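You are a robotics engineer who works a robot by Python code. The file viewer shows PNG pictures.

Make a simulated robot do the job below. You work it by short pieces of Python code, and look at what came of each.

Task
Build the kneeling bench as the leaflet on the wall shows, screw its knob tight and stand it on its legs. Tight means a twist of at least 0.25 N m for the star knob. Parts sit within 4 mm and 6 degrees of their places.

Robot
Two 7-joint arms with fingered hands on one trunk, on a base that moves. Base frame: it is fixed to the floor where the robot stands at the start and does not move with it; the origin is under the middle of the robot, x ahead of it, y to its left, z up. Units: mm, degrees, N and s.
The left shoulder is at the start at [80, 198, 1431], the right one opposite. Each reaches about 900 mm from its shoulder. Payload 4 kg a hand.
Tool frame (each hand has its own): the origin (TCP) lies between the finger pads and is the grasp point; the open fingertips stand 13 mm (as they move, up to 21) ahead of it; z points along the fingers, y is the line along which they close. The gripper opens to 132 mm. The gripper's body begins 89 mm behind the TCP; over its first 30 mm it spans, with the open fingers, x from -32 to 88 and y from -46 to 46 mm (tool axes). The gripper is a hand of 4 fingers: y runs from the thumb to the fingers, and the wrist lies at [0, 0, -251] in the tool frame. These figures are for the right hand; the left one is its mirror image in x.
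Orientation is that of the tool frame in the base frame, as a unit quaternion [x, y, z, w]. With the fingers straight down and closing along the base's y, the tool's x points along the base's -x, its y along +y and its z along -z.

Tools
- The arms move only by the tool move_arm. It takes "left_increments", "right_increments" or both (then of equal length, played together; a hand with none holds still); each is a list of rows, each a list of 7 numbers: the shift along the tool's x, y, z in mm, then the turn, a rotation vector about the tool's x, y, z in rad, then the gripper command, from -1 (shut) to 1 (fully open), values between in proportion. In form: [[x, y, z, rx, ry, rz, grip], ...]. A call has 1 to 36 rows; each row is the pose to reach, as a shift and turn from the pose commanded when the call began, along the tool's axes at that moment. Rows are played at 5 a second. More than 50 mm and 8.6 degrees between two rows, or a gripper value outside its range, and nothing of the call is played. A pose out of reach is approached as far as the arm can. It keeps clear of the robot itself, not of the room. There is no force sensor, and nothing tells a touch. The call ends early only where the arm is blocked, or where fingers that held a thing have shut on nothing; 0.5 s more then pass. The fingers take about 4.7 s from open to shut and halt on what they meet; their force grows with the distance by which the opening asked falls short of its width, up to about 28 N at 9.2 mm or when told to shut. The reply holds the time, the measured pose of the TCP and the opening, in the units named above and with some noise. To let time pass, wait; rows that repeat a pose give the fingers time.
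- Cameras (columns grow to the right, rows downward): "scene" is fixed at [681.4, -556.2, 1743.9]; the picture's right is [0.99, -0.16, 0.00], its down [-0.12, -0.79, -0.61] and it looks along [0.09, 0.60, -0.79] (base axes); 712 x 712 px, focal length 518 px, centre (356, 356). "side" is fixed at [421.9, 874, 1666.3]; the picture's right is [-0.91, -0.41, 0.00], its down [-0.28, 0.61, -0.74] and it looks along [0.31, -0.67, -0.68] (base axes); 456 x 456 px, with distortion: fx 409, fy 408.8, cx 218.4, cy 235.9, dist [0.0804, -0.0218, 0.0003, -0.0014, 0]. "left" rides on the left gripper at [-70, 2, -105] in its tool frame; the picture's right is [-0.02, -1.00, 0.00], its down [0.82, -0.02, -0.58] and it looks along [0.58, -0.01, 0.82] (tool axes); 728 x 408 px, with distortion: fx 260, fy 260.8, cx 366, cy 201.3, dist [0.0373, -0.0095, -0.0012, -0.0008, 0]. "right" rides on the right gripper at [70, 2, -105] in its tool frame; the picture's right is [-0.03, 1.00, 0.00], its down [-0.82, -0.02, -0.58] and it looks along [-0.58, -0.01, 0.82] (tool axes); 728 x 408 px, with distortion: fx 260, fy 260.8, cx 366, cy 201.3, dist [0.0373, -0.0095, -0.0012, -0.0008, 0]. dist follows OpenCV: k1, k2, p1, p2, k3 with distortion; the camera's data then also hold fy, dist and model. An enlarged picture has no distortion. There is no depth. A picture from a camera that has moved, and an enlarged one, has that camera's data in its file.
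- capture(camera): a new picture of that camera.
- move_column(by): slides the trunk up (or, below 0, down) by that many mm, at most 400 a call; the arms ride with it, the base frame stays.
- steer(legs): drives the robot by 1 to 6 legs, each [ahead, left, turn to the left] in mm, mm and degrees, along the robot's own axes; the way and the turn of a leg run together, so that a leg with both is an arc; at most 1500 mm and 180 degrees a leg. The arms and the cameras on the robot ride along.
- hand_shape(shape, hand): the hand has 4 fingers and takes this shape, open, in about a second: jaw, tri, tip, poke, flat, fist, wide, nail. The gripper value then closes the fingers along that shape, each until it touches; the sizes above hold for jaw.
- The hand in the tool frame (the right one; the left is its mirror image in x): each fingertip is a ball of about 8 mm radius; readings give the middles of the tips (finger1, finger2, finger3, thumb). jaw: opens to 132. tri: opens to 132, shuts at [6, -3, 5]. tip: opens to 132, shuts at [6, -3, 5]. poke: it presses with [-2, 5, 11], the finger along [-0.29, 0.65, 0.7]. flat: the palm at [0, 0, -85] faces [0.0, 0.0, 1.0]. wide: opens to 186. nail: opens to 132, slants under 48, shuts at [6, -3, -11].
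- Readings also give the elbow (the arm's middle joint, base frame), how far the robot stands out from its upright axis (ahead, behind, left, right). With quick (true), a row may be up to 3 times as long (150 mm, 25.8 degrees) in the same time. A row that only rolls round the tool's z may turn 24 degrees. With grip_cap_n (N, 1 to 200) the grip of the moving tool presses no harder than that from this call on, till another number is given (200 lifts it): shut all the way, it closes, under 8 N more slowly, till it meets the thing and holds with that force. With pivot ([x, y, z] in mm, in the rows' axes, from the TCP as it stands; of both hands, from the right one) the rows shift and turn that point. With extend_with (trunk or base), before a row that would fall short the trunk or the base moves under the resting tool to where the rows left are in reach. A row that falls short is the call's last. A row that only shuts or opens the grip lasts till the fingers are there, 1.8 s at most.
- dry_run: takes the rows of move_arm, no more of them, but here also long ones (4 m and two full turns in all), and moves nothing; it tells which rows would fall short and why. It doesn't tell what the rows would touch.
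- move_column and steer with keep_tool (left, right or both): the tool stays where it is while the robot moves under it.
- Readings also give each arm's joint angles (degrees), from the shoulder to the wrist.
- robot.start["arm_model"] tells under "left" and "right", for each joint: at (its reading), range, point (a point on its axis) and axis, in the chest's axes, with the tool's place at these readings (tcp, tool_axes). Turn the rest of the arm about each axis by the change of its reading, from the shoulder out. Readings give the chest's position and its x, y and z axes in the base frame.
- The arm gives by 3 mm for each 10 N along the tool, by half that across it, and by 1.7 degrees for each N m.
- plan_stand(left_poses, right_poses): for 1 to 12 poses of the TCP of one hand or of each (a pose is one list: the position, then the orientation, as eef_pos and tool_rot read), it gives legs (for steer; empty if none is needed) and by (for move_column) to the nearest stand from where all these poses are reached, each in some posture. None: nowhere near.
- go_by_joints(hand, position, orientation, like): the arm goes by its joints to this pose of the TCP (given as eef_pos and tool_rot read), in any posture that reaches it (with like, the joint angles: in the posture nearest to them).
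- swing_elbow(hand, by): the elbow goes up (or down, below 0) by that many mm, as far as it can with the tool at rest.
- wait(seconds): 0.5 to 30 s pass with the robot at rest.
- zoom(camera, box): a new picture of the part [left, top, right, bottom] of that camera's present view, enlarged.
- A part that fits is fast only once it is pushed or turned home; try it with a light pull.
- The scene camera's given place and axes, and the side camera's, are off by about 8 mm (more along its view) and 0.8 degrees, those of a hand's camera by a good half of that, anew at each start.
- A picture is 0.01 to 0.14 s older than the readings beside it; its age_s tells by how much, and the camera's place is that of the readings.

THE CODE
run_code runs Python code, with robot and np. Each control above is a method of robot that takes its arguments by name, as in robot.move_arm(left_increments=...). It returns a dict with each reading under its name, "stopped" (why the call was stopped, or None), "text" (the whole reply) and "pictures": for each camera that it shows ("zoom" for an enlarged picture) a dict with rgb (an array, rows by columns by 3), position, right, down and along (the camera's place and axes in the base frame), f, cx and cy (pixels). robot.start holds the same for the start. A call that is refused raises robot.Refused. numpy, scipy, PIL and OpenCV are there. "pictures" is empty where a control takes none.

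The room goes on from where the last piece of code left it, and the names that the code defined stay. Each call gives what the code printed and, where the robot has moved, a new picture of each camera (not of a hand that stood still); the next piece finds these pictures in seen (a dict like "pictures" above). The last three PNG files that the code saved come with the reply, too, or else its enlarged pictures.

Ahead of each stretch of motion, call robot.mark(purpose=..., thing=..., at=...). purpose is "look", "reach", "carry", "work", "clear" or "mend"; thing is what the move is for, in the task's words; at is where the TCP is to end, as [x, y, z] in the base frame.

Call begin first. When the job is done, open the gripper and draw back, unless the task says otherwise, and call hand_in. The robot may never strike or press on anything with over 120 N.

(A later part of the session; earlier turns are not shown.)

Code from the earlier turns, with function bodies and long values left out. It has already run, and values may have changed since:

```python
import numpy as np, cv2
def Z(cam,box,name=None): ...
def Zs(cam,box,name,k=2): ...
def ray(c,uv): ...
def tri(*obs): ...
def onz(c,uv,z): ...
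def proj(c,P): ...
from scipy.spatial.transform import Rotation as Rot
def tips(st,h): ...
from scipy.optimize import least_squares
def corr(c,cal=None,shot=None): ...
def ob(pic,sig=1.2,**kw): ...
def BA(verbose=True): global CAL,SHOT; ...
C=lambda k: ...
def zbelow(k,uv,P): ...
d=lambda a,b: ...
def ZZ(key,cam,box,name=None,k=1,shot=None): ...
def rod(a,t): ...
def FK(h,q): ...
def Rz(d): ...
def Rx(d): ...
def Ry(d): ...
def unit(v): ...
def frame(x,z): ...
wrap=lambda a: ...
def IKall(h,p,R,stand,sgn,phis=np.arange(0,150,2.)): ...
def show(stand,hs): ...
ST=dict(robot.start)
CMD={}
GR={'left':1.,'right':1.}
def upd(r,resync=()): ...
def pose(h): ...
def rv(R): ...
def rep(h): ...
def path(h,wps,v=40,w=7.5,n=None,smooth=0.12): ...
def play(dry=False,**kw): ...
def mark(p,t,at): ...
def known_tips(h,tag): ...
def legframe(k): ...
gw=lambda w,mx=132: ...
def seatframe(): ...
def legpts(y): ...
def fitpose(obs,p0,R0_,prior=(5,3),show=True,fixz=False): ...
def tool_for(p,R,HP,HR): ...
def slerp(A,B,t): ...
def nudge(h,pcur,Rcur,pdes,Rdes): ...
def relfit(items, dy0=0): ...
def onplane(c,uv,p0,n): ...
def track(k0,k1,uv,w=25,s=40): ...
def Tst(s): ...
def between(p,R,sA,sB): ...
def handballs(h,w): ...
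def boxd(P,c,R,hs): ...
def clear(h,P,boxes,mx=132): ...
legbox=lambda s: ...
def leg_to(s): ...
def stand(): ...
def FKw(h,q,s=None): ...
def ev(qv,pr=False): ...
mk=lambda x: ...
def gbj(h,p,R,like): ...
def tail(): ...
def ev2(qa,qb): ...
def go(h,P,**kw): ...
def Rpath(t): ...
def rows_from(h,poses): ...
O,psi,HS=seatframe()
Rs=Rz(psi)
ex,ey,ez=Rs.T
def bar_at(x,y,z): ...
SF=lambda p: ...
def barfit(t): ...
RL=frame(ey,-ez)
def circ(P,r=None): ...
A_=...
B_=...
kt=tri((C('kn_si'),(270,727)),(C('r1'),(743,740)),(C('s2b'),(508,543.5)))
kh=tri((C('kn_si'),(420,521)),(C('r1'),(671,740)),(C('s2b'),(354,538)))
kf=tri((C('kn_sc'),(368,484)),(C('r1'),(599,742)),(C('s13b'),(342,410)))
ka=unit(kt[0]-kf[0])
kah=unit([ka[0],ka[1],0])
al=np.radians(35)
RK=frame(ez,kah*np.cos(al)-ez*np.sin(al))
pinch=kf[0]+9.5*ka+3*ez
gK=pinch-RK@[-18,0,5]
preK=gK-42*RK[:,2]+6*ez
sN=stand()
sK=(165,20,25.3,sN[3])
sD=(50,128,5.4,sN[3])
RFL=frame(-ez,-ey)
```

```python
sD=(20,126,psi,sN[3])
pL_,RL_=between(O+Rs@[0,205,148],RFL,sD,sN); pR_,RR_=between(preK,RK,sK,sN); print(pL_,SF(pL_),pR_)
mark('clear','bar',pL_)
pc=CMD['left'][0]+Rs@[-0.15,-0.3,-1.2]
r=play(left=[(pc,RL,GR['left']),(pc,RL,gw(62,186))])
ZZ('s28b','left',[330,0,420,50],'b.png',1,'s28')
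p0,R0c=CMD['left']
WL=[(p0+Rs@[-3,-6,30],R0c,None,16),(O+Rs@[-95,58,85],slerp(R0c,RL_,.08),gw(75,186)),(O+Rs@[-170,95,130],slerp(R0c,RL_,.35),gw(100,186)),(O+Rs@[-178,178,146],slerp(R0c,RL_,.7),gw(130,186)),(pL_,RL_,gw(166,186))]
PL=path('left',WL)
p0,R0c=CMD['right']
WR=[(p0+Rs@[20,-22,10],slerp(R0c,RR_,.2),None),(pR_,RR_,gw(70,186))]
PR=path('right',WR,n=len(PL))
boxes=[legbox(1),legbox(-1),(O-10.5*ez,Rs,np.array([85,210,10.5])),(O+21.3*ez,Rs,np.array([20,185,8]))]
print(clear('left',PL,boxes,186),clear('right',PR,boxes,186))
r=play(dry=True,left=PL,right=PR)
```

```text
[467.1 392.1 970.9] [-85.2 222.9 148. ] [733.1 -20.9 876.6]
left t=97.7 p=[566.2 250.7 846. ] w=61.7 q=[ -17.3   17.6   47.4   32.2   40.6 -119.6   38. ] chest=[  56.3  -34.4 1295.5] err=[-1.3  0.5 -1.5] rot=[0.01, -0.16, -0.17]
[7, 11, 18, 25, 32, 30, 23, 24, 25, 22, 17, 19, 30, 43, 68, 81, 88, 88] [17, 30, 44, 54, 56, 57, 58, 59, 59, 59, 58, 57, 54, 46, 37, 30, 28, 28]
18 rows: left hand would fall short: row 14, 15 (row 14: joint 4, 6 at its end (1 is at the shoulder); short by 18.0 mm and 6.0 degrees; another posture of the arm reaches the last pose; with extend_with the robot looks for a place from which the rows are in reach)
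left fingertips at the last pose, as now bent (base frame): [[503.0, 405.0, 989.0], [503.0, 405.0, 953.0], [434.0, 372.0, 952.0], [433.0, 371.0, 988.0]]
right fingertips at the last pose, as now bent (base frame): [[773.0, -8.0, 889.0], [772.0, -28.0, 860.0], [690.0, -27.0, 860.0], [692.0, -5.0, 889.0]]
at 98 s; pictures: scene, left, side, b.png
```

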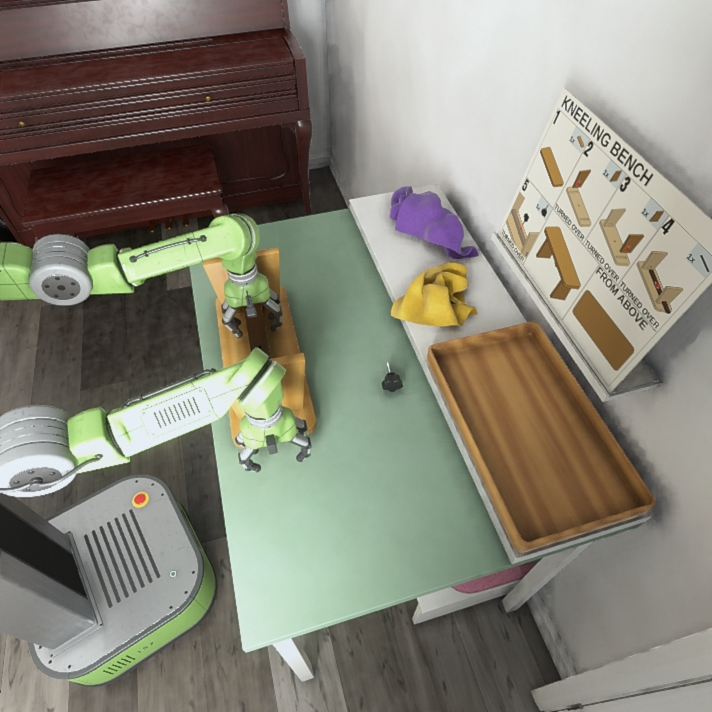

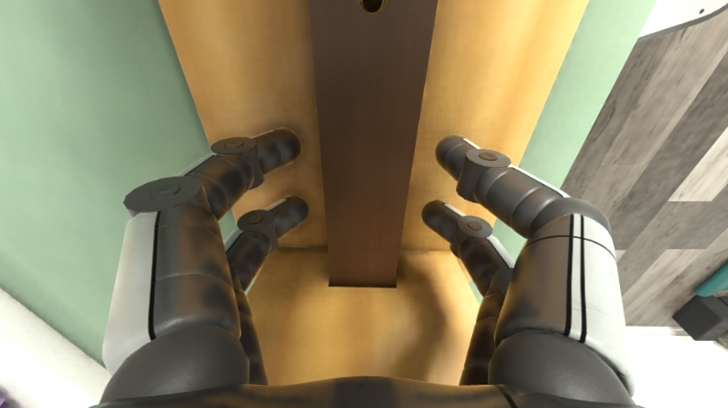

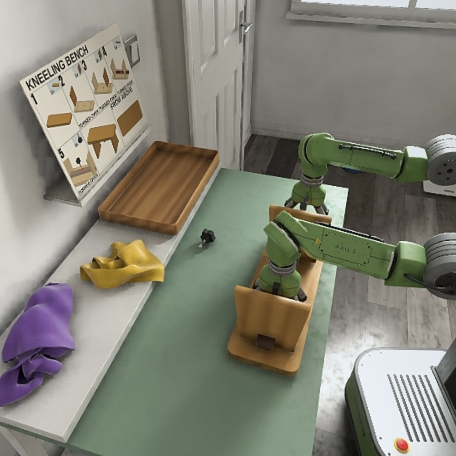

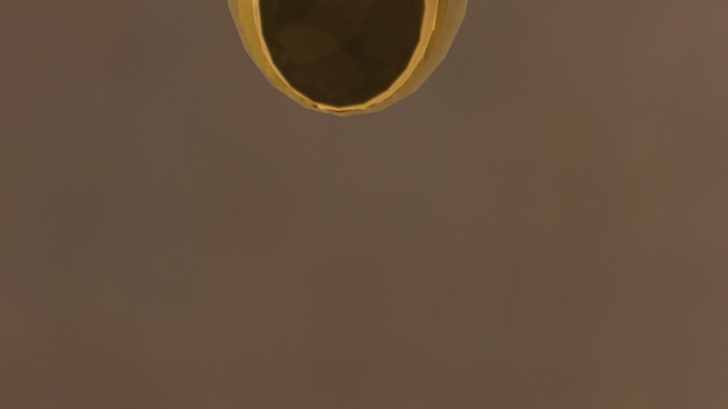

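```python
p0,R0c=CMD['left']
WL=[(p0+Rs@[0,-8,32],R0c,None,18),(O+Rs@[-25,75,165],slerp(R0c,RL_,.12),gw(85,186)),(O+Rs@[-45,130,208],slerp(R0c,RL_,.45),gw(115,186)),(O+Rs@[-68,198,192],slerp(R0c,RL_,.75),gw(142,186)),(pL_,RL_,gw(166,186))]
PL=path('left',WL); PR=path('right',WR,n=len(PL))
cl=clear('left',PL,boxes,186); print(cl,clear('right',PR,boxes,186))
for p_,R_,g in PL[::3]:
    o=IKall('left',p_,R_,stand(),-1); print(o[0])
r=play(dry=True,left=PL,right=PR)
if 'fall short' not in r['text'] and min(cl[2:])>14:
    r=play(left=PL,right=PR)
    if not r['stopped']:
        mark('reach','star knob',gK)
        r=upd(robot.steer(legs=[leg_to(sK)]),('left','right')); rep('right'); print(stand(),preK)
        ZZ('s29a','right',[270,130,470,300],'a.png',2,'s29')
```

```text
[7, 9, 24, 37, 35, 33, 26, 24, 26, 25, 30, 44, 56, 73, 81, 86, 88] [17, 31, 46, 54, 56, 58, 59, 59, 59, 58, 57, 56, 47, 38, 30, 28, 28]
[ -18.2   20.6   62.6    2.8   32.6 -103.9   30.8]
[ -15.7   15.1   76.3    6.6   46.6 -120.3   38.5]
[  -4.    11.    90.3    2.7   72.  -131.7   42.2]
[  11.4   13.5   80.6    5.9  101.1 -140.5   44. ]
[  23.4   23.8   58.4    3.8  125.7 -148.6   43.3]
[  28.3   39.9   23.     5.1  143.7 -155.8   41.1]
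17 rows: every row is in reach
left fingertips at the last pose, as now bent (base frame): [[503.0, 405.0, 989.0], [503.0, 405.0, 953.0], [434.0, 372.0, 952.0], [433.0, 371.0, 988.0]]
right fingertips at the last pose, as now bent (base frame): [[773.0, -8.0, 889.0], [772.0, -28.0, 860.0], [690.0, -27.0, 860.0], [692.0, -5.0, 889.0]]
left t=102.3 p=[466.6 393.  969.1] w=167.0 q=[  29.4   41.1   23.7    1.1  145.9 -158.3   41.5] chest=[  57.1  -32.8 1294.9] err=[-0.5  0.9 -1.8] rot=[0.32, -0.11, -0.16]
right t=102.3 p=[731.1 -21.3 877.9] w=69.3 q=[  30.5   18.    52.3    9.6   88.2 -106.1   23. ] chest=[  57.1  -32.8 1294.9] err=[-2.  -0.4  1.3] rot=[-0.38, 0.06, -0.26]
right t=104.3 p=[843.7  30.2 877.9] w=69.3 q=[  30.6   18.    52.     9.7   88.5 -106.    22.5] chest=[ 171.4   19.3 1296.6] err=[0. 0. 0.] rot=[0.0, 0.0, 0.0]
(165.3, 18.8, 25.0, 1298.0) [845.2  29.9 876.6]
at 104 s; pictures: scene, right, left, side, a.png
```

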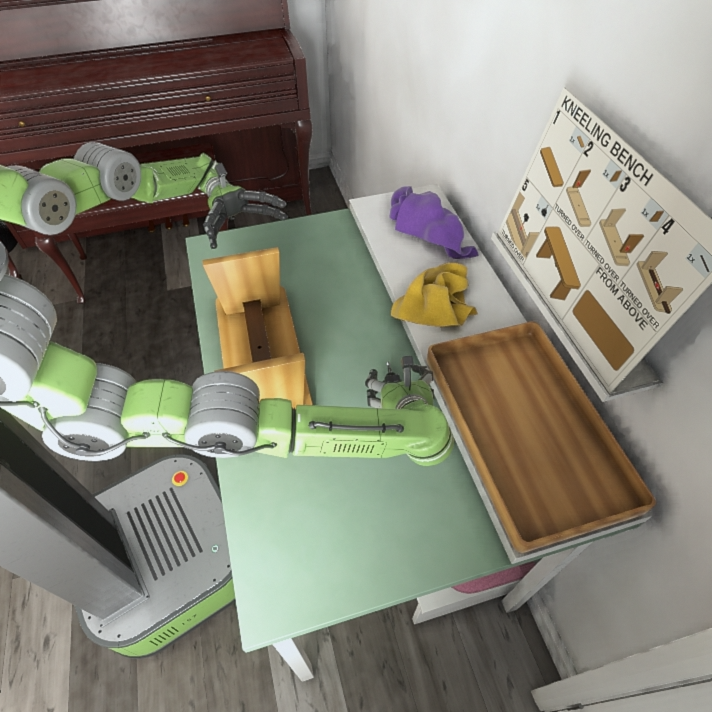

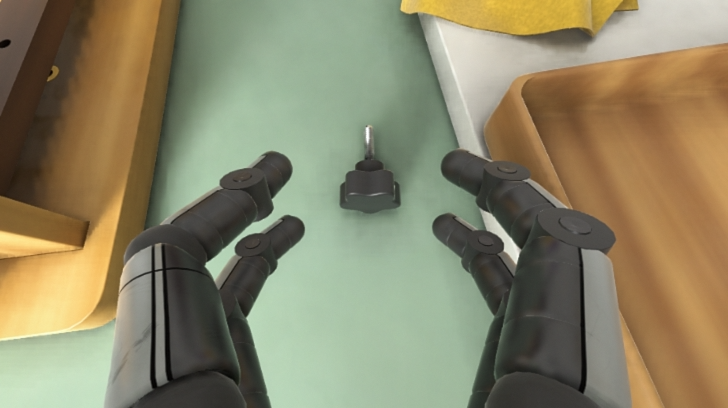

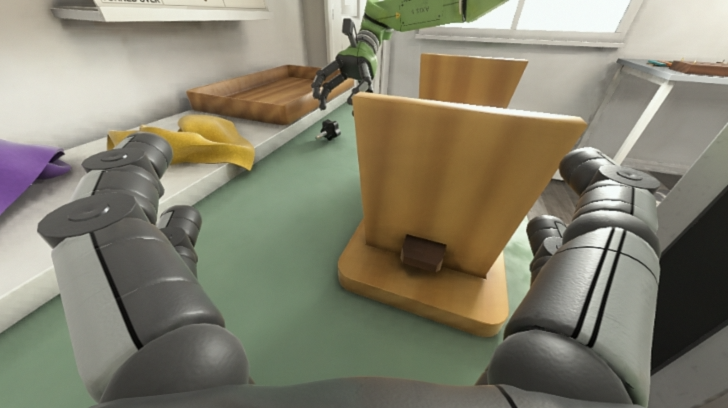

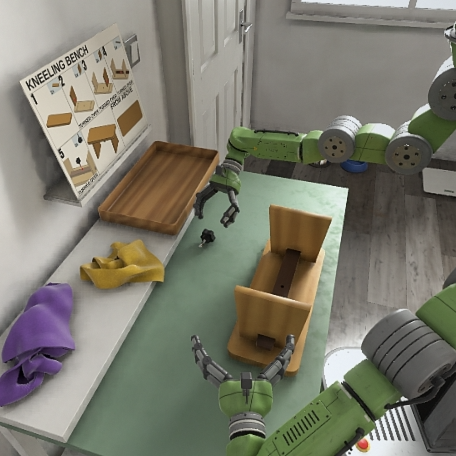

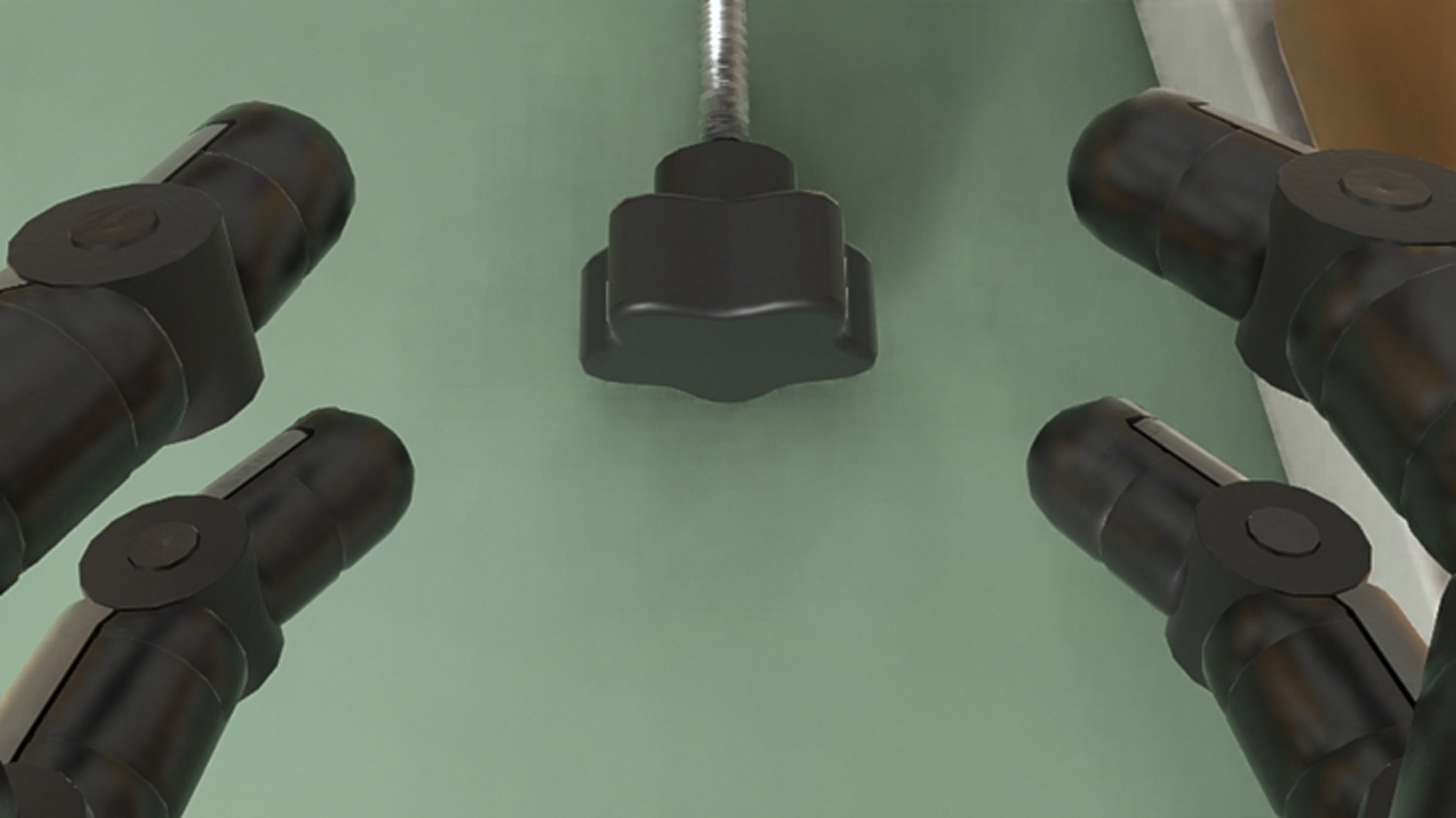

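```python
c=C('s29a'); kc=(onz(c,(580,315),818)+onz(c,(877,308),818))/2; print(kc,pinch)
sh=[onz(c,uv,830) for uv in [(1135,2),(1255,380),(1280,480)]]; print(sh)
pt,Rt=pose('right'); cc=corr(dict(seen['right'],cam='right'))
print([Rt.T@(onplane(cc,uv,pt+Rt@[28,0,0],Rt[:,0])-pt) for uv in [(615,235),(570,222),(530,172),(505,168)]])
tgt=gK+[0.8,0,-0.8]
if abs(kc[0]-pinch[0])<2.5 and min(s_[0] for s_ in sh)>917:
    r=go('right',path('right',[(tgt,RK,gw(62,186))],v=12))
    r=play(right=[(tgt,RK,gw(24,186))]); print(ST['right_fingertips'],tips(ST,'right'))
    ZZ('s30a','right',[270,130,470,300],'a.png',2,'s30')
    ZZ('s30b','side',[178,200,242,264],'b.png',2)
```

```text
[846.6  59.3 818. ] [845.8  58.  828.9]
[array([912.1, 104.1, 830. ]), array([919.7,  41.4, 830. ]), array([920.5,  27.1, 830. ])]
[array([ 28. ,  64. , -53.1]), array([ 28. ,  56.4, -47.8]), array([ 28. ,  59.8, -20.1]), array([ 28. ,  52.6, -16.6])]
at 104 s; pictures: none, as the robot has not moved
```

```python
r=go('right',path('right',[(tgt,RK,gw(58,186))],v=12))
r=play(right=[(tgt,RK,gw(22,186))]); print(ST['right_fingertips'],tips(ST,'right'))
ZZ('s30a','right',[270,130,470,300],'a.png',2,'s30')
ZZ('s30b','side',[178,200,242,264],'b.png',2)
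```

```text
6 rows: every row is in reach
right fingertips at the last pose, as now bent (base frame): [[889.0, 77.0, 857.0], [890.0, 56.0, 827.0], [804.0, 58.0, 827.0], [805.0, 80.0, 857.0]]
right t=105.8 p=[847.2  63.1 844.7] w=58.3 q=[  26.8   21.7   40.9   15.1   86.5 -100.2   20.2] chest=[ 171.2   17.6 1291.9] err=[ 0.5 -1.2 -1. ] rot=[0.01, -0.05, -0.05]
right t=107.5 p=[847.2  62.7 845.2] w=30.0 q=[  26.8   21.6   41.    15.1   86.5 -100.3   20.3] chest=[ 171.    17.5 1292. ] err=[ 0.5 -1.6 -0.5] rot=[-0.1, -0.09, -0.16]
[[17.6, 15.9, 3.3], [-17.5, 27.3, 4.9], [-17.9, -24.8, 6.1], [18.6, -19.1, 3.8]] [[863.4  75.2 857.7]
 [874.4  56.1 828.1]
 [822.3  57.9 827. ]
 [828.4  76.9 858.2]]
at 108 s; pictures: scene, right, left, side, a.png, b.png
```

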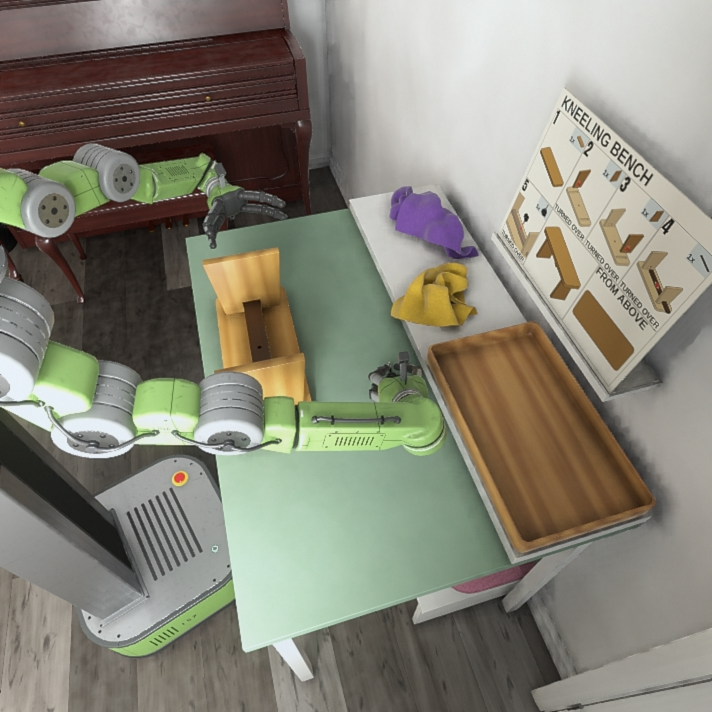

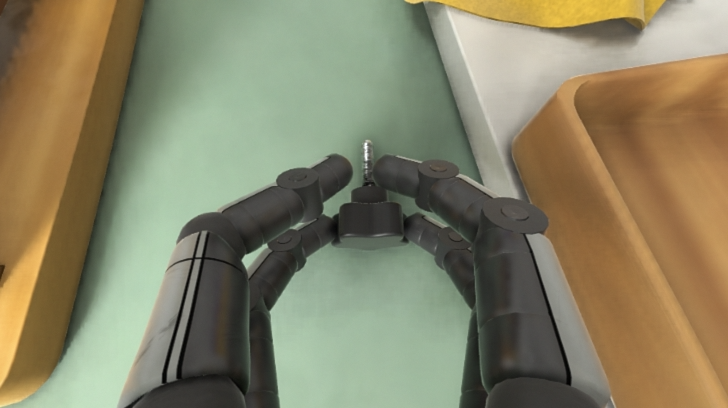

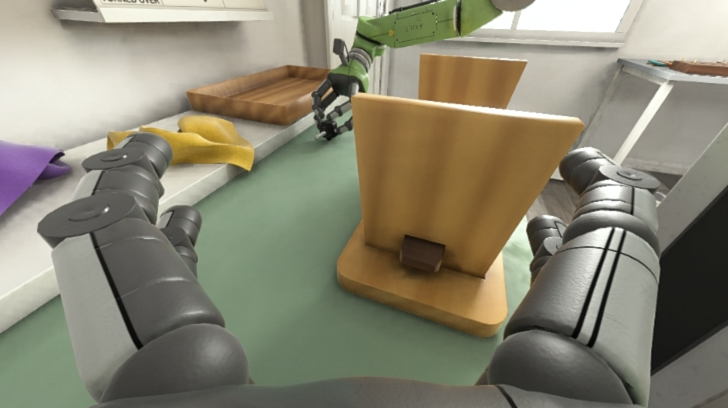

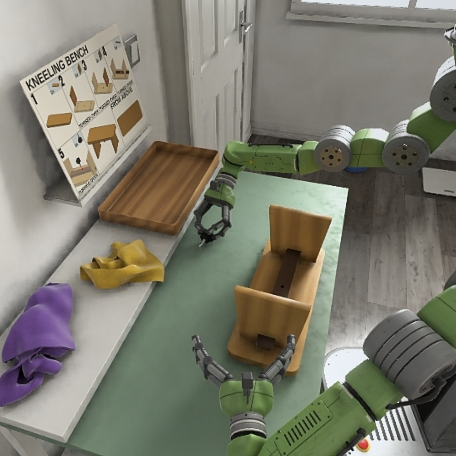

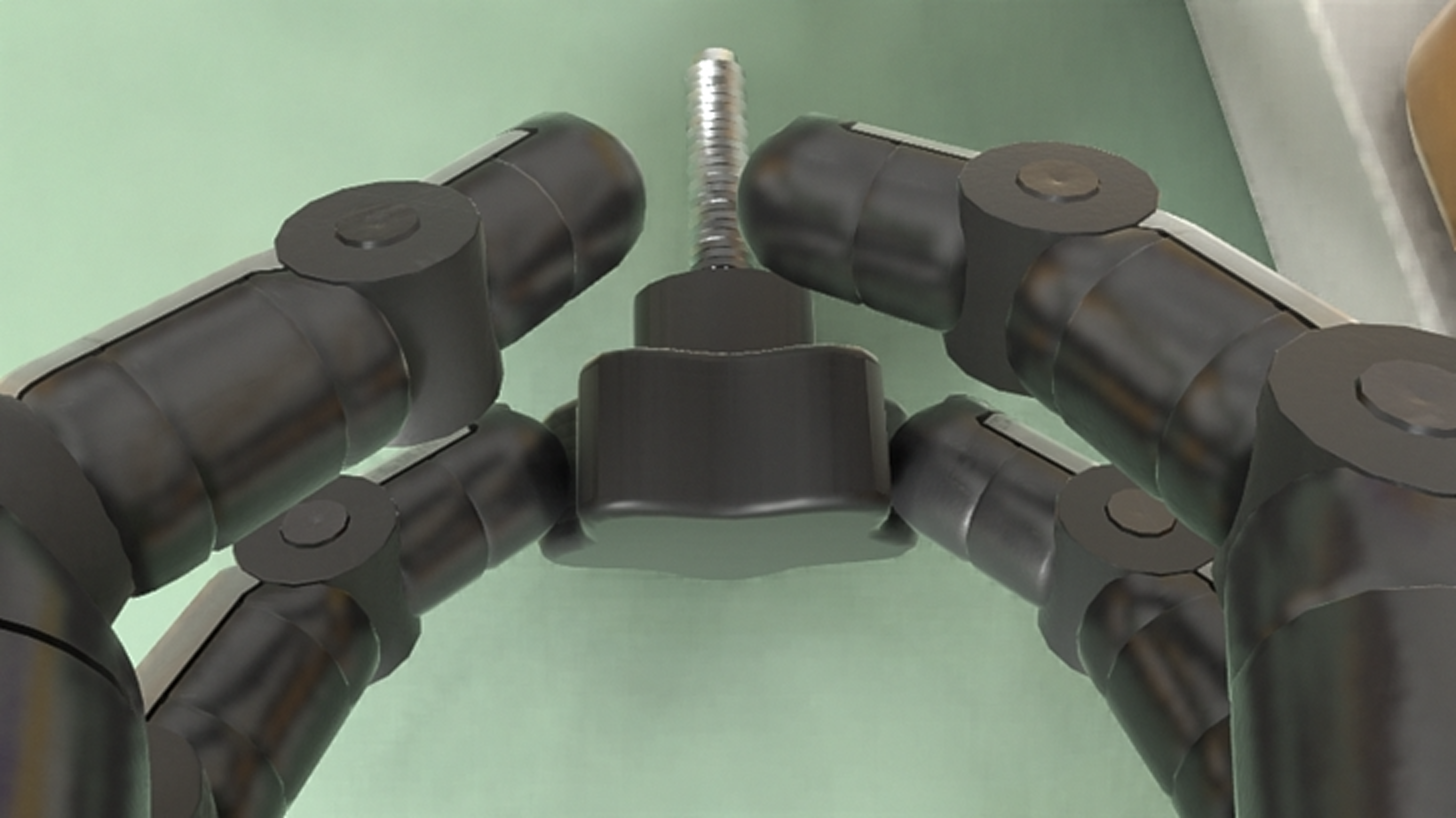

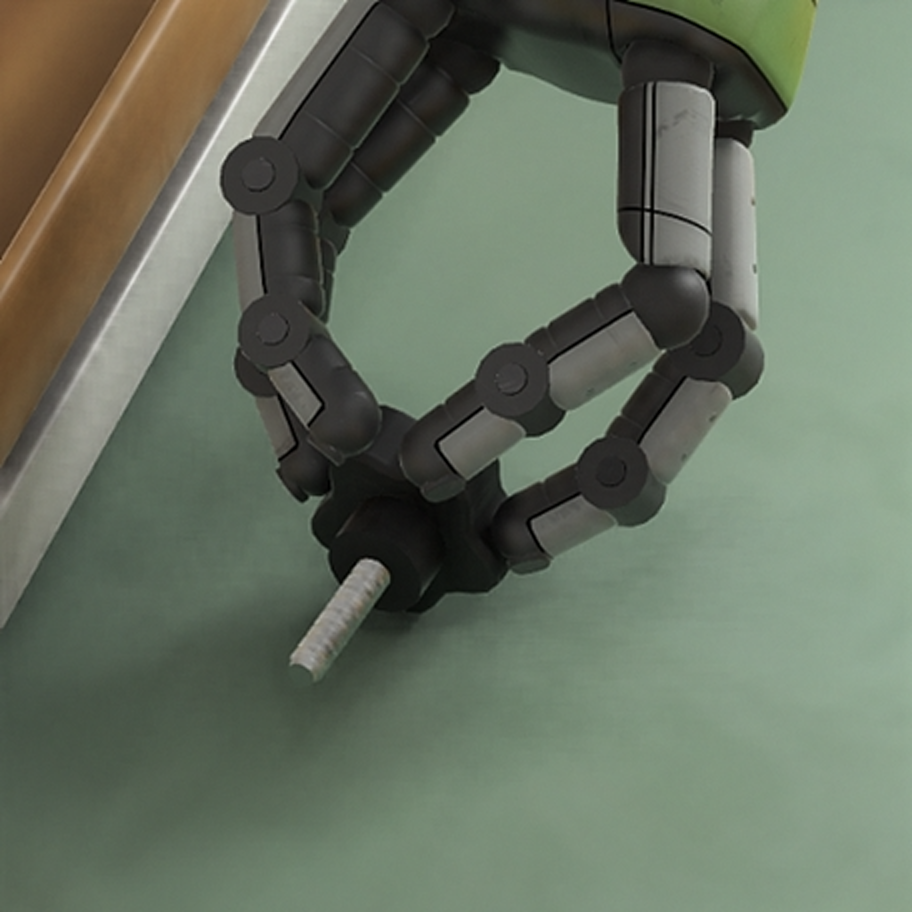

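```python
pt,Rt=pose('right'); pc,Rc=CMD['right']
t1=tri((C('s30a'),(716,54)),(C('s30b'),(302,672))); t2=tri((C('s30a'),(727,540)),(C('s13b'),(342,410))); print(t1,t2)
KP=Rc.T@(t1[0]-pc); KA=Rc.T@unit(t1[0]-(kf[0]+[1.5,0,-1])); print(KP,KA.tolist())
def knobR(az):
    a=frame([0,1,0],KA); b=frame(np.cross(ez,Rz(az)@[1,0,0]),-ez); return b@a.T
BT=29.3
for az in (-40,-25,0,30):
    R_=knobR(az); p_=O+(BT+8)*ez-R_@KP; o=IKall('right',p_,R_,stand(),-1)
    print(az,round(np.linalg.norm(rv(R_@Rc.T))),R_[:,2],o[0],o[-1],clear('right',[(p_-37*ez,R_,gw(25,186))],boxes[:2],186))
```

```text
(array([848.3, 112.8, 825.3]), [0.7, 0.7]) (array([847.3,  49.5, 825.7]), [0.8, 0.8])
[11.1  0.7 51.5] [0.5753803922904, 4.2648037271790406e-05, 0.8178859348031915]
-40 101 [ 0.4 -0.4 -0.8] [ -48.   -17.    91.9   19.    16.9 -135.1   67.3] [ -48.    -6.    53.2   62.7   43.8 -171.2   88.1] [21]
-25 107 [ 0.5 -0.2 -0.8] [ -49.7  -30.3   92.7   35.6   10.1 -127.8   48.9] [ -49.7    0.9   23.9   95.2   41.4 -172.1   70.9] [46]
0 121 [ 0.6 -0.  -0.8] [ -49.   -49.2   90.5   60.7    2.3 -110.7   16. ] [ -49.     1.8    0.8  123.4   20.3 -143.4   22.8] [85]
30 139 [ 0.5  0.3 -0.8] [-38.7 -65.8  87.1  80.6   5.6 -86.3 -30.2] [ -38.7  -13.5    7.7  131.8   20.7 -117.3  -23.9] [56]
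at 108 s; pictures: none, as the robot has not moved
```

```python
RI=knobR(-22); pI=O+(BT+6)*ez-RI@KP
P=path('right',[(pc+[-3,0,35],Rc,None,14),(np.array([775,150,955]),slerp(Rc,RI,.55)),(np.array([650,185,955]),slerp(Rc,RI,.92)),(pI+[0,0,22],RI,None,25),(pI,RI,None,8)],v=35,w=6.5)
cl=clear('right',P,boxes,186); print(cl,[int((p_+R_@KP)[2]) for p_,R_,g in P])
def armclear(h,P):
    out=[]
    for p_,R_,g in P:
        o=IKall(h,p_,R_,stand(),-1); q=o[min(len(o)-1,len(o)//2)]; J=FKw(h,q)[2]; X=np.array([J[3]+(J[5]-J[3])*t for t in np.linspace(0,1,8)])
        out.append(int(min(boxd(X,*b).min() for b in boxes)-55))
    return out
ac=armclear('right',P); print(ac)
mark('carry','star knob',pI-35*ez)
if min(cl)>15 and min(ac)>20:
    r=go('right',P); print(ST['right_fingertips'])
    ZZ('s31a','right',[285,95,455,255],'a.png',2,'s31')
    ZZ('s31b','side',[255,243,311,299],'b.png',2)
    ZZ('s31c','scene',[225,300,290,365],'c.png',1)
```

```text
[129, 128, 126, 123, 118, 113, 106, 100, 96, 95, 92, 89, 85, 82, 84, 81, 71, 66, 60, 59, 54, 45, 37, 31, 30] [831, 844, 858, 866, 874, 882, 890, 896, 901, 905, 906, 906, 904, 903, 903, 903, 904, 904, 898, 890, 881, 874, 865, 860, 858]
[118, 120, 121, 120, 117, 106, 99, 99, 89, 85, 80, 82, 64, 66, 60, 64, 78, 84, 97, 108, 113, 109, 105, 104, 103]
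25 rows: every row is in reach
right fingertips at the last pose, as now bent (base frame): [[543.0, 196.0, 895.0], [580.0, 202.0, 912.0], [561.0, 155.0, 912.0], [536.0, 180.0, 893.0]]
right t=114.0 p=[553.4 184.2 904.4] w=24.7 q=[ -50.3  -29.6   82.5   50.7   13.  -133.3   47.4] chest=[ 168.5   17.4 1292.6] err=[-0.1 -1.  -2.3] rot=[0.05, -0.09, 0.02]
[[17.8, 2.1, -1.9], [-17.3, 24.4, 4.8], [-18.3, -23.2, 5.1], [18.0, -8.3, -0.4]]
at 114 s; pictures: scene, right, left, side, a.png, b.png, c.png
```

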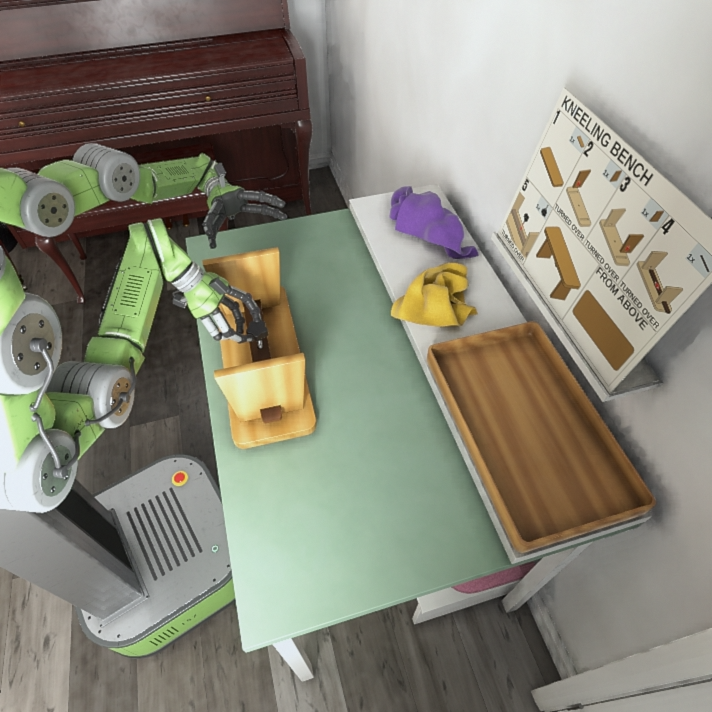

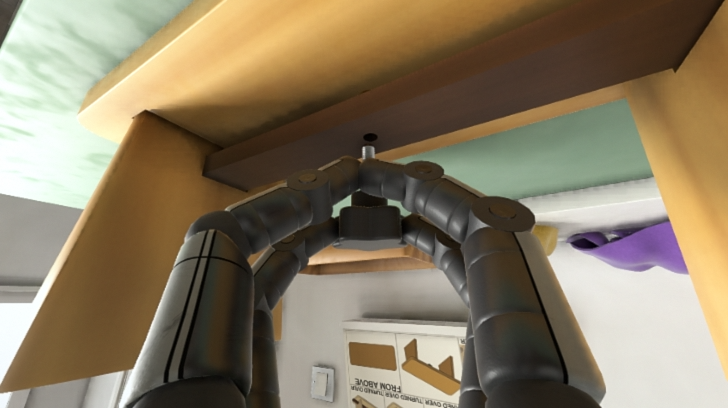

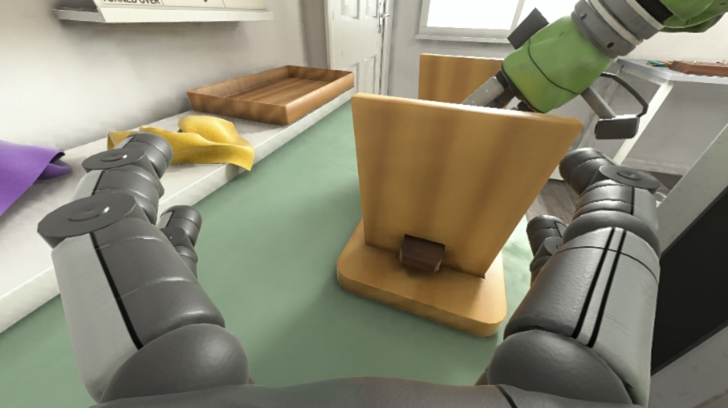

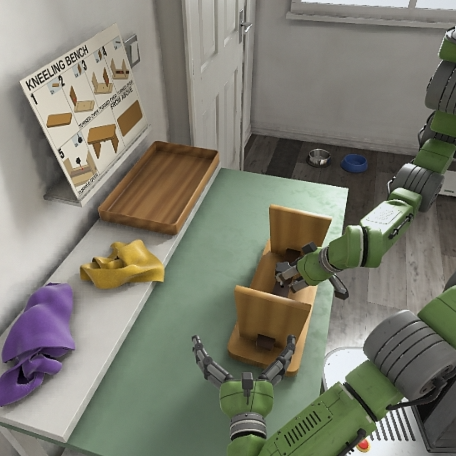

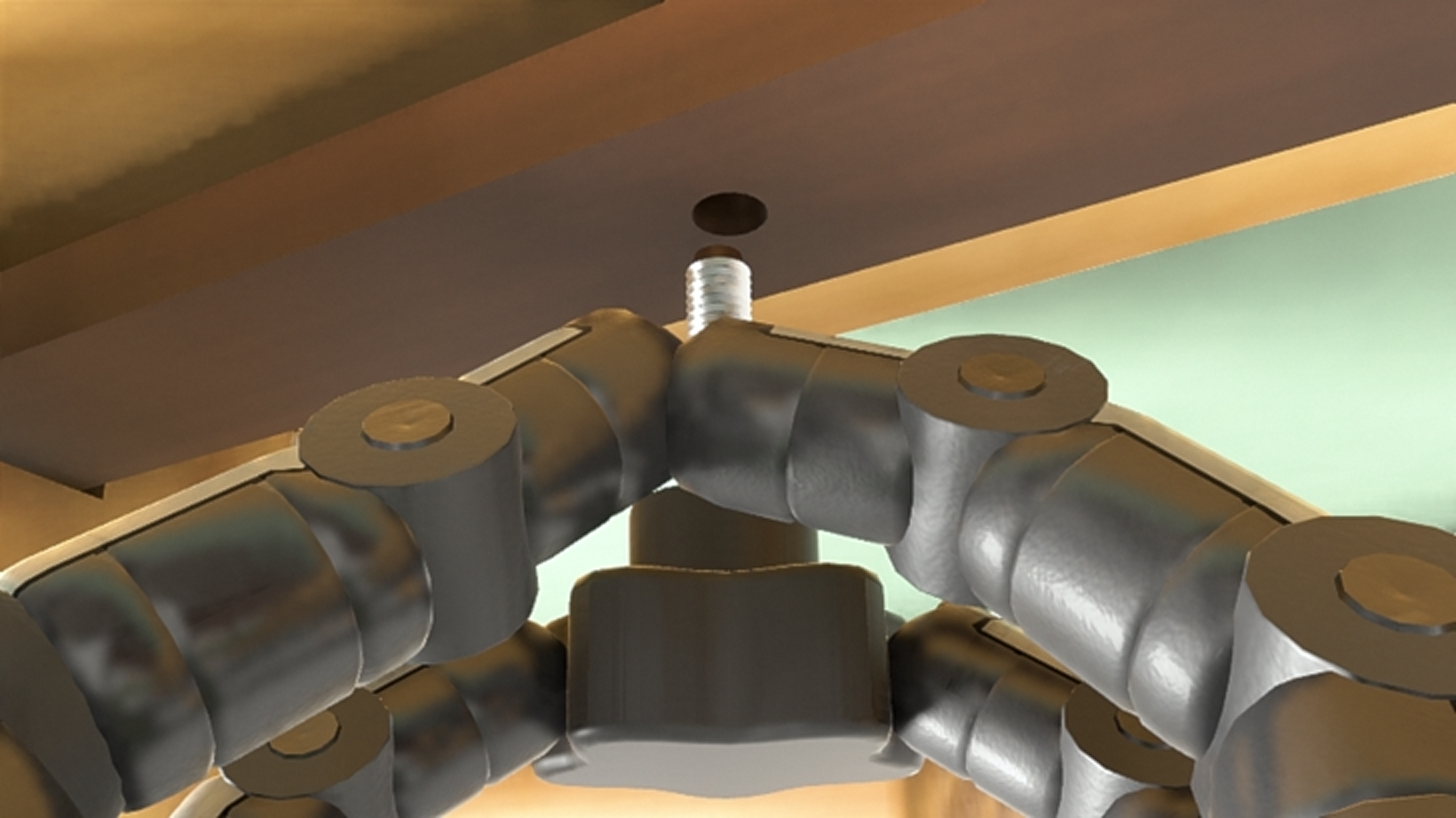

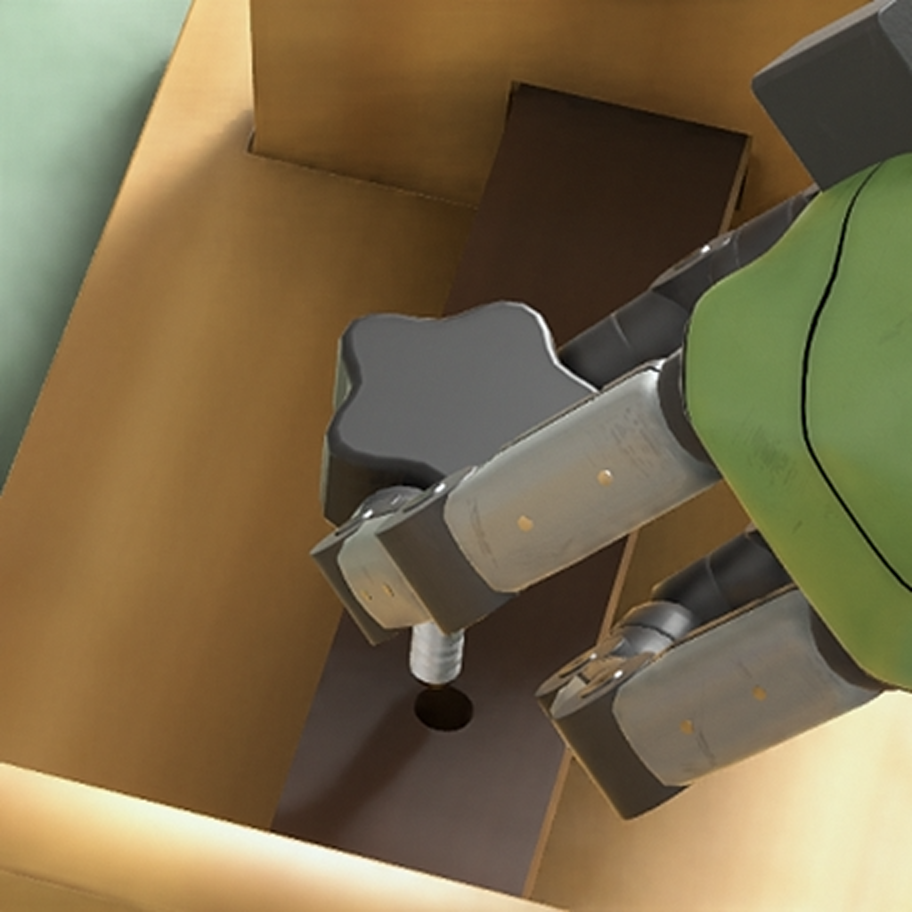

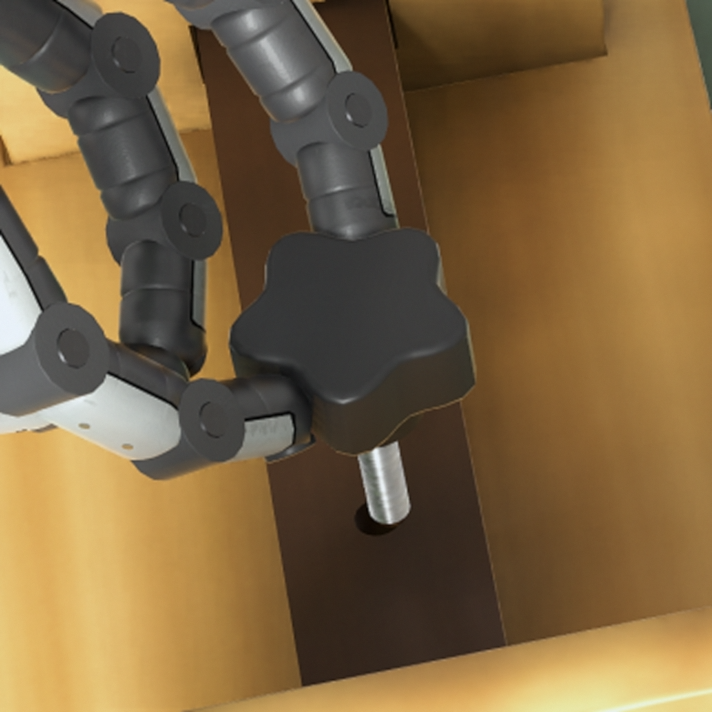

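```python
H0=O+BT*ez
def rel3(items):
    f=lambda x:np.concatenate([((proj(C(k),H0+Rs@x)-proj(C(k),H0))[0]-(np.array(a)-b))/s for k,a,b,s in items])
    s=least_squares(f,np.zeros(3)); print(np.round(s.x,2).tolist(),s.fun); return s.x
xt=rel3([('s31a',(718.5,274),(730,213.5),2),('s31b',(436,665.5),(443.5,709),2),('s31c',(390,508),(377,517),2)])
xh=rel3([('s31a',(728,762),(730,213.5),3),('s31b',(460,395),(443.5,709),8),('s31c',(352,309),(377,517),2)])
print(np.degrees(np.arctan2((xh-xt)[:2],(xh-xt)[2])),np.linalg.norm(xh-xt))
print(SF(tri((C('s31b'),(443.5,709)),(C('s31c'),(377,517)))[0]))
```

```text
[2.78, -3.25, 6.04] [-0.1 -0.2 -0.7 -0.3 -0.7 -0.1]
[5.01, -3.87, 66.72] [ 0.   0.1 -0.1  0.2 -0.   0.1]
[ 2.1 -0.6] 60.727177529608056
[ 0.3  0.1 29. ]
at 114 s; pictures: none, as the robot has not moved
```

```python
pc,Rc=CMD['right']; kax=Rs@unit(xt-xh); ktip=H0+Rs@xt+1.3*kax
KP,KA=Rc.T@(ktip-pc),Rc.T@kax
v_=np.cross(kax,-ez); RI=Rot.from_rotvec(v_).as_matrix()@Rc
kn_at=lambda x,y,z:(H0+Rs@[x,y,z]-RI@KP,RI)
r=play(right=path('right',[kn_at(0,0,2)],v=3))
ZZ('s32a','right',[285,95,455,255],'a.png',2,'s32')
ZZ('s32b','side',[255,243,311,299],'b.png',2)
ZZ('s32c','scene',[225,300,290,365],'c.png',1)
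```

```text
right t=115.1 p=[548.9 187.  901.4] w=25.5 q=[ -52.2  -28.9   81.4   49.9   10.8 -133.    49.1] chest=[ 168.5   17.4 1292.6] err=[ 0.3 -1.5 -1.6] rot=[-0.22, 0.19, -0.21]
at 115 s; pictures: scene, right, side, a.png, b.png, c.png
```

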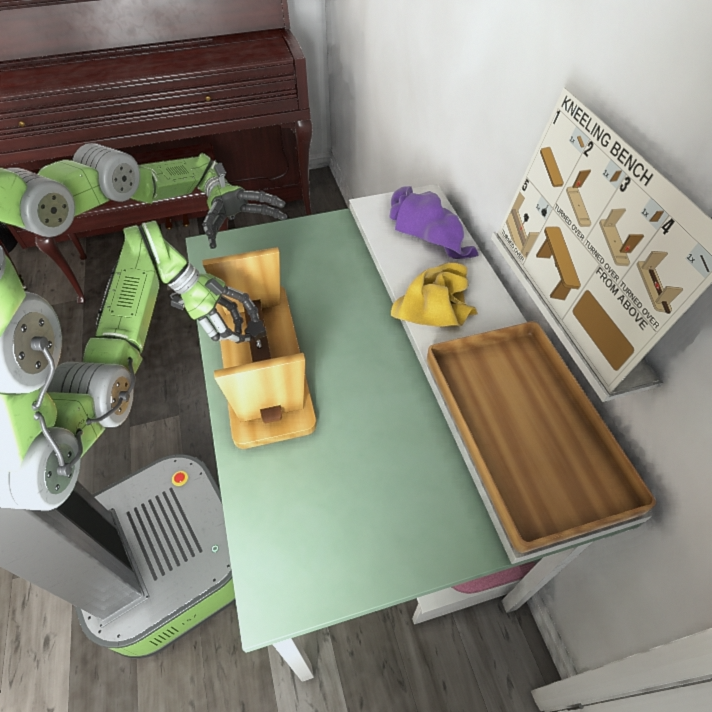

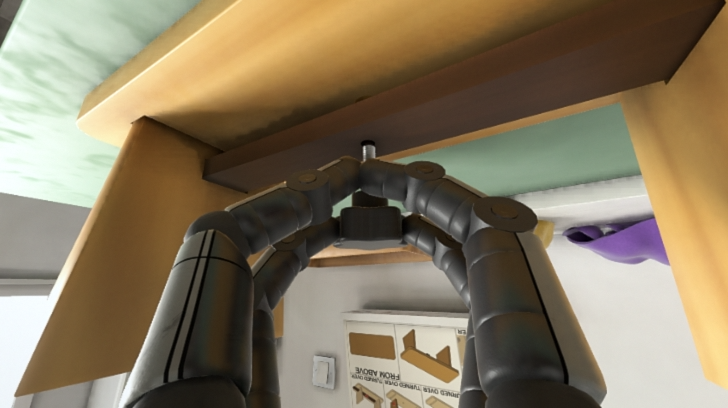

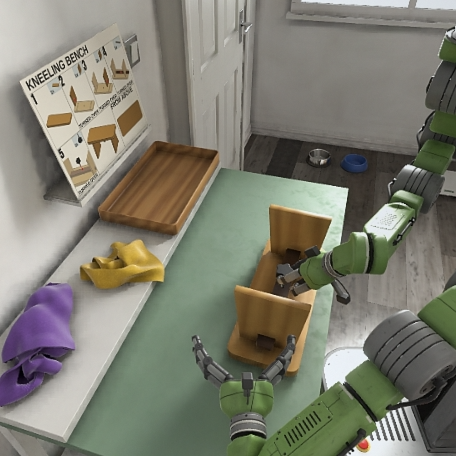

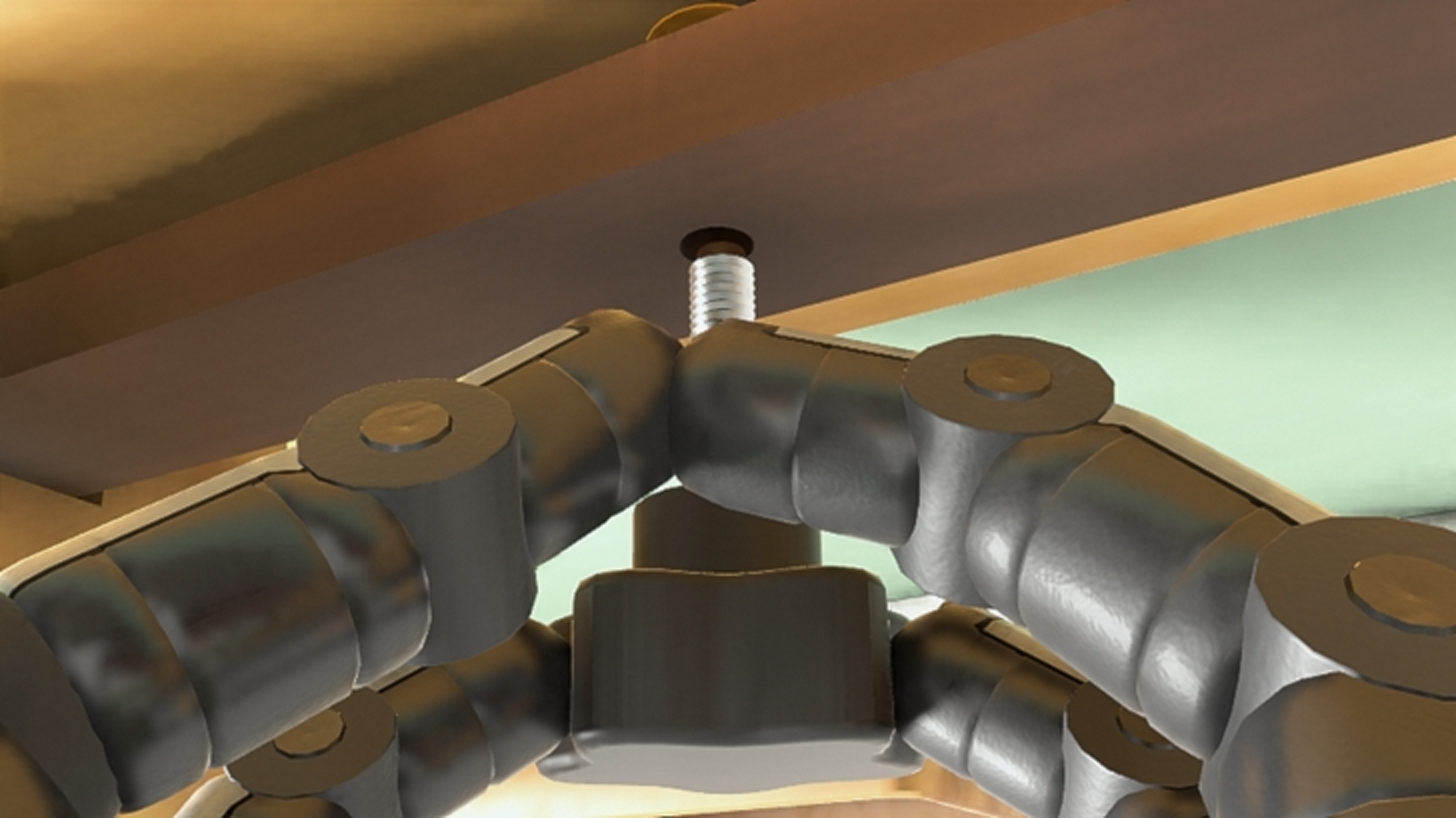

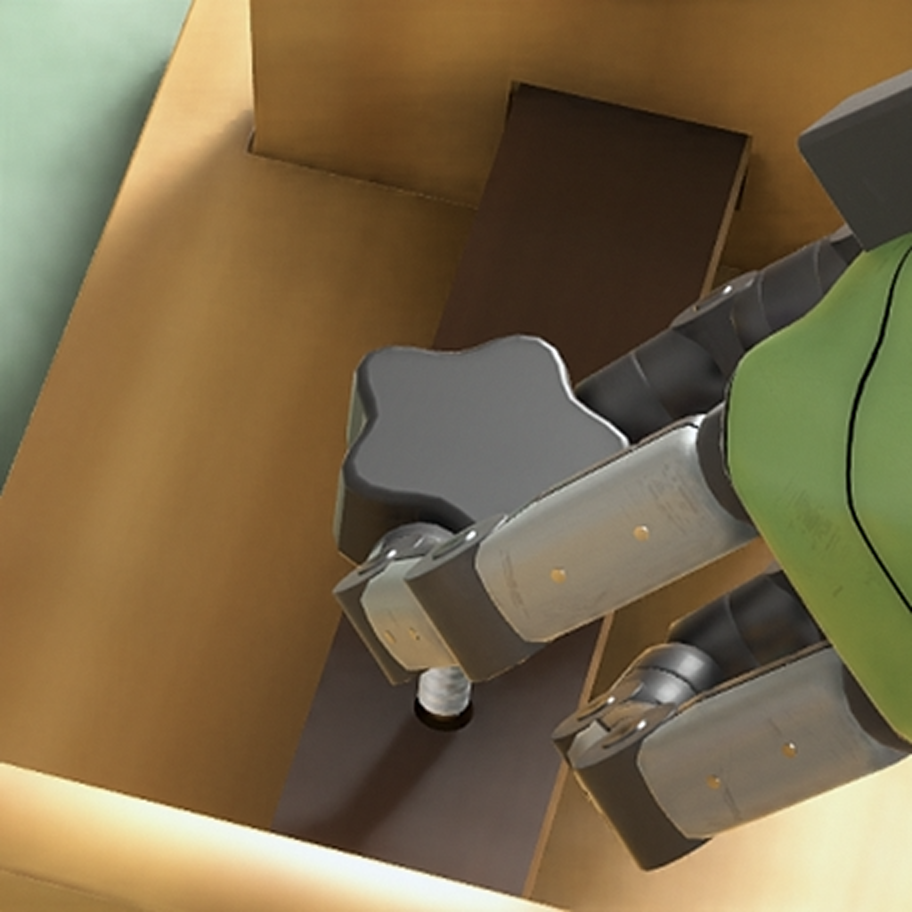

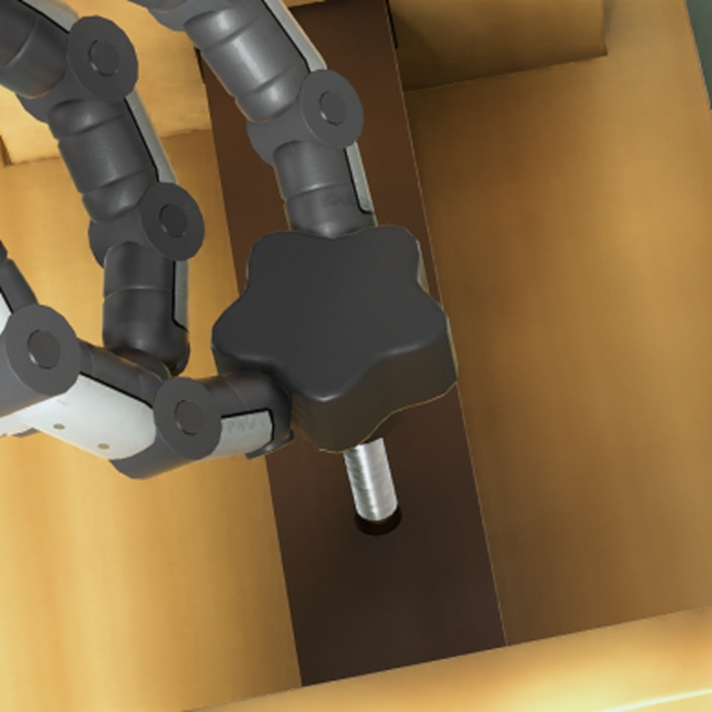

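```python
pc,Rc=CMD['right']; p1=pc-0.6*Rc[:,1]-1.5*ez
r=play(right=path('right',[(p1,Rc,None,1.6),(p1-6*ez,Rc,None,2.5),(p1-30*ez,Rc,None,4.5)]))
ZZ('s33a','right',[285,95,455,255],'a.png',2,'s33')
ZZ('s33b','side',[255,243,311,299],'b.png',2)
ZZ('s33c','scene',[225,300,290,365],'c.png',1)
```

```text
right t=117.4 p=[547.3 188.3 872. ] w=26.2 q=[ -52.4  -27.9   77.4   49.1    7.8 -127.8   48.2] chest=[ 167.5   19.3 1293.2] err=[-1.1  0.3  0.5] rot=[-0.08, -0.06, -0.02]
at 117 s; pictures: scene, right, left, side, a.png, b.png, c.png
```

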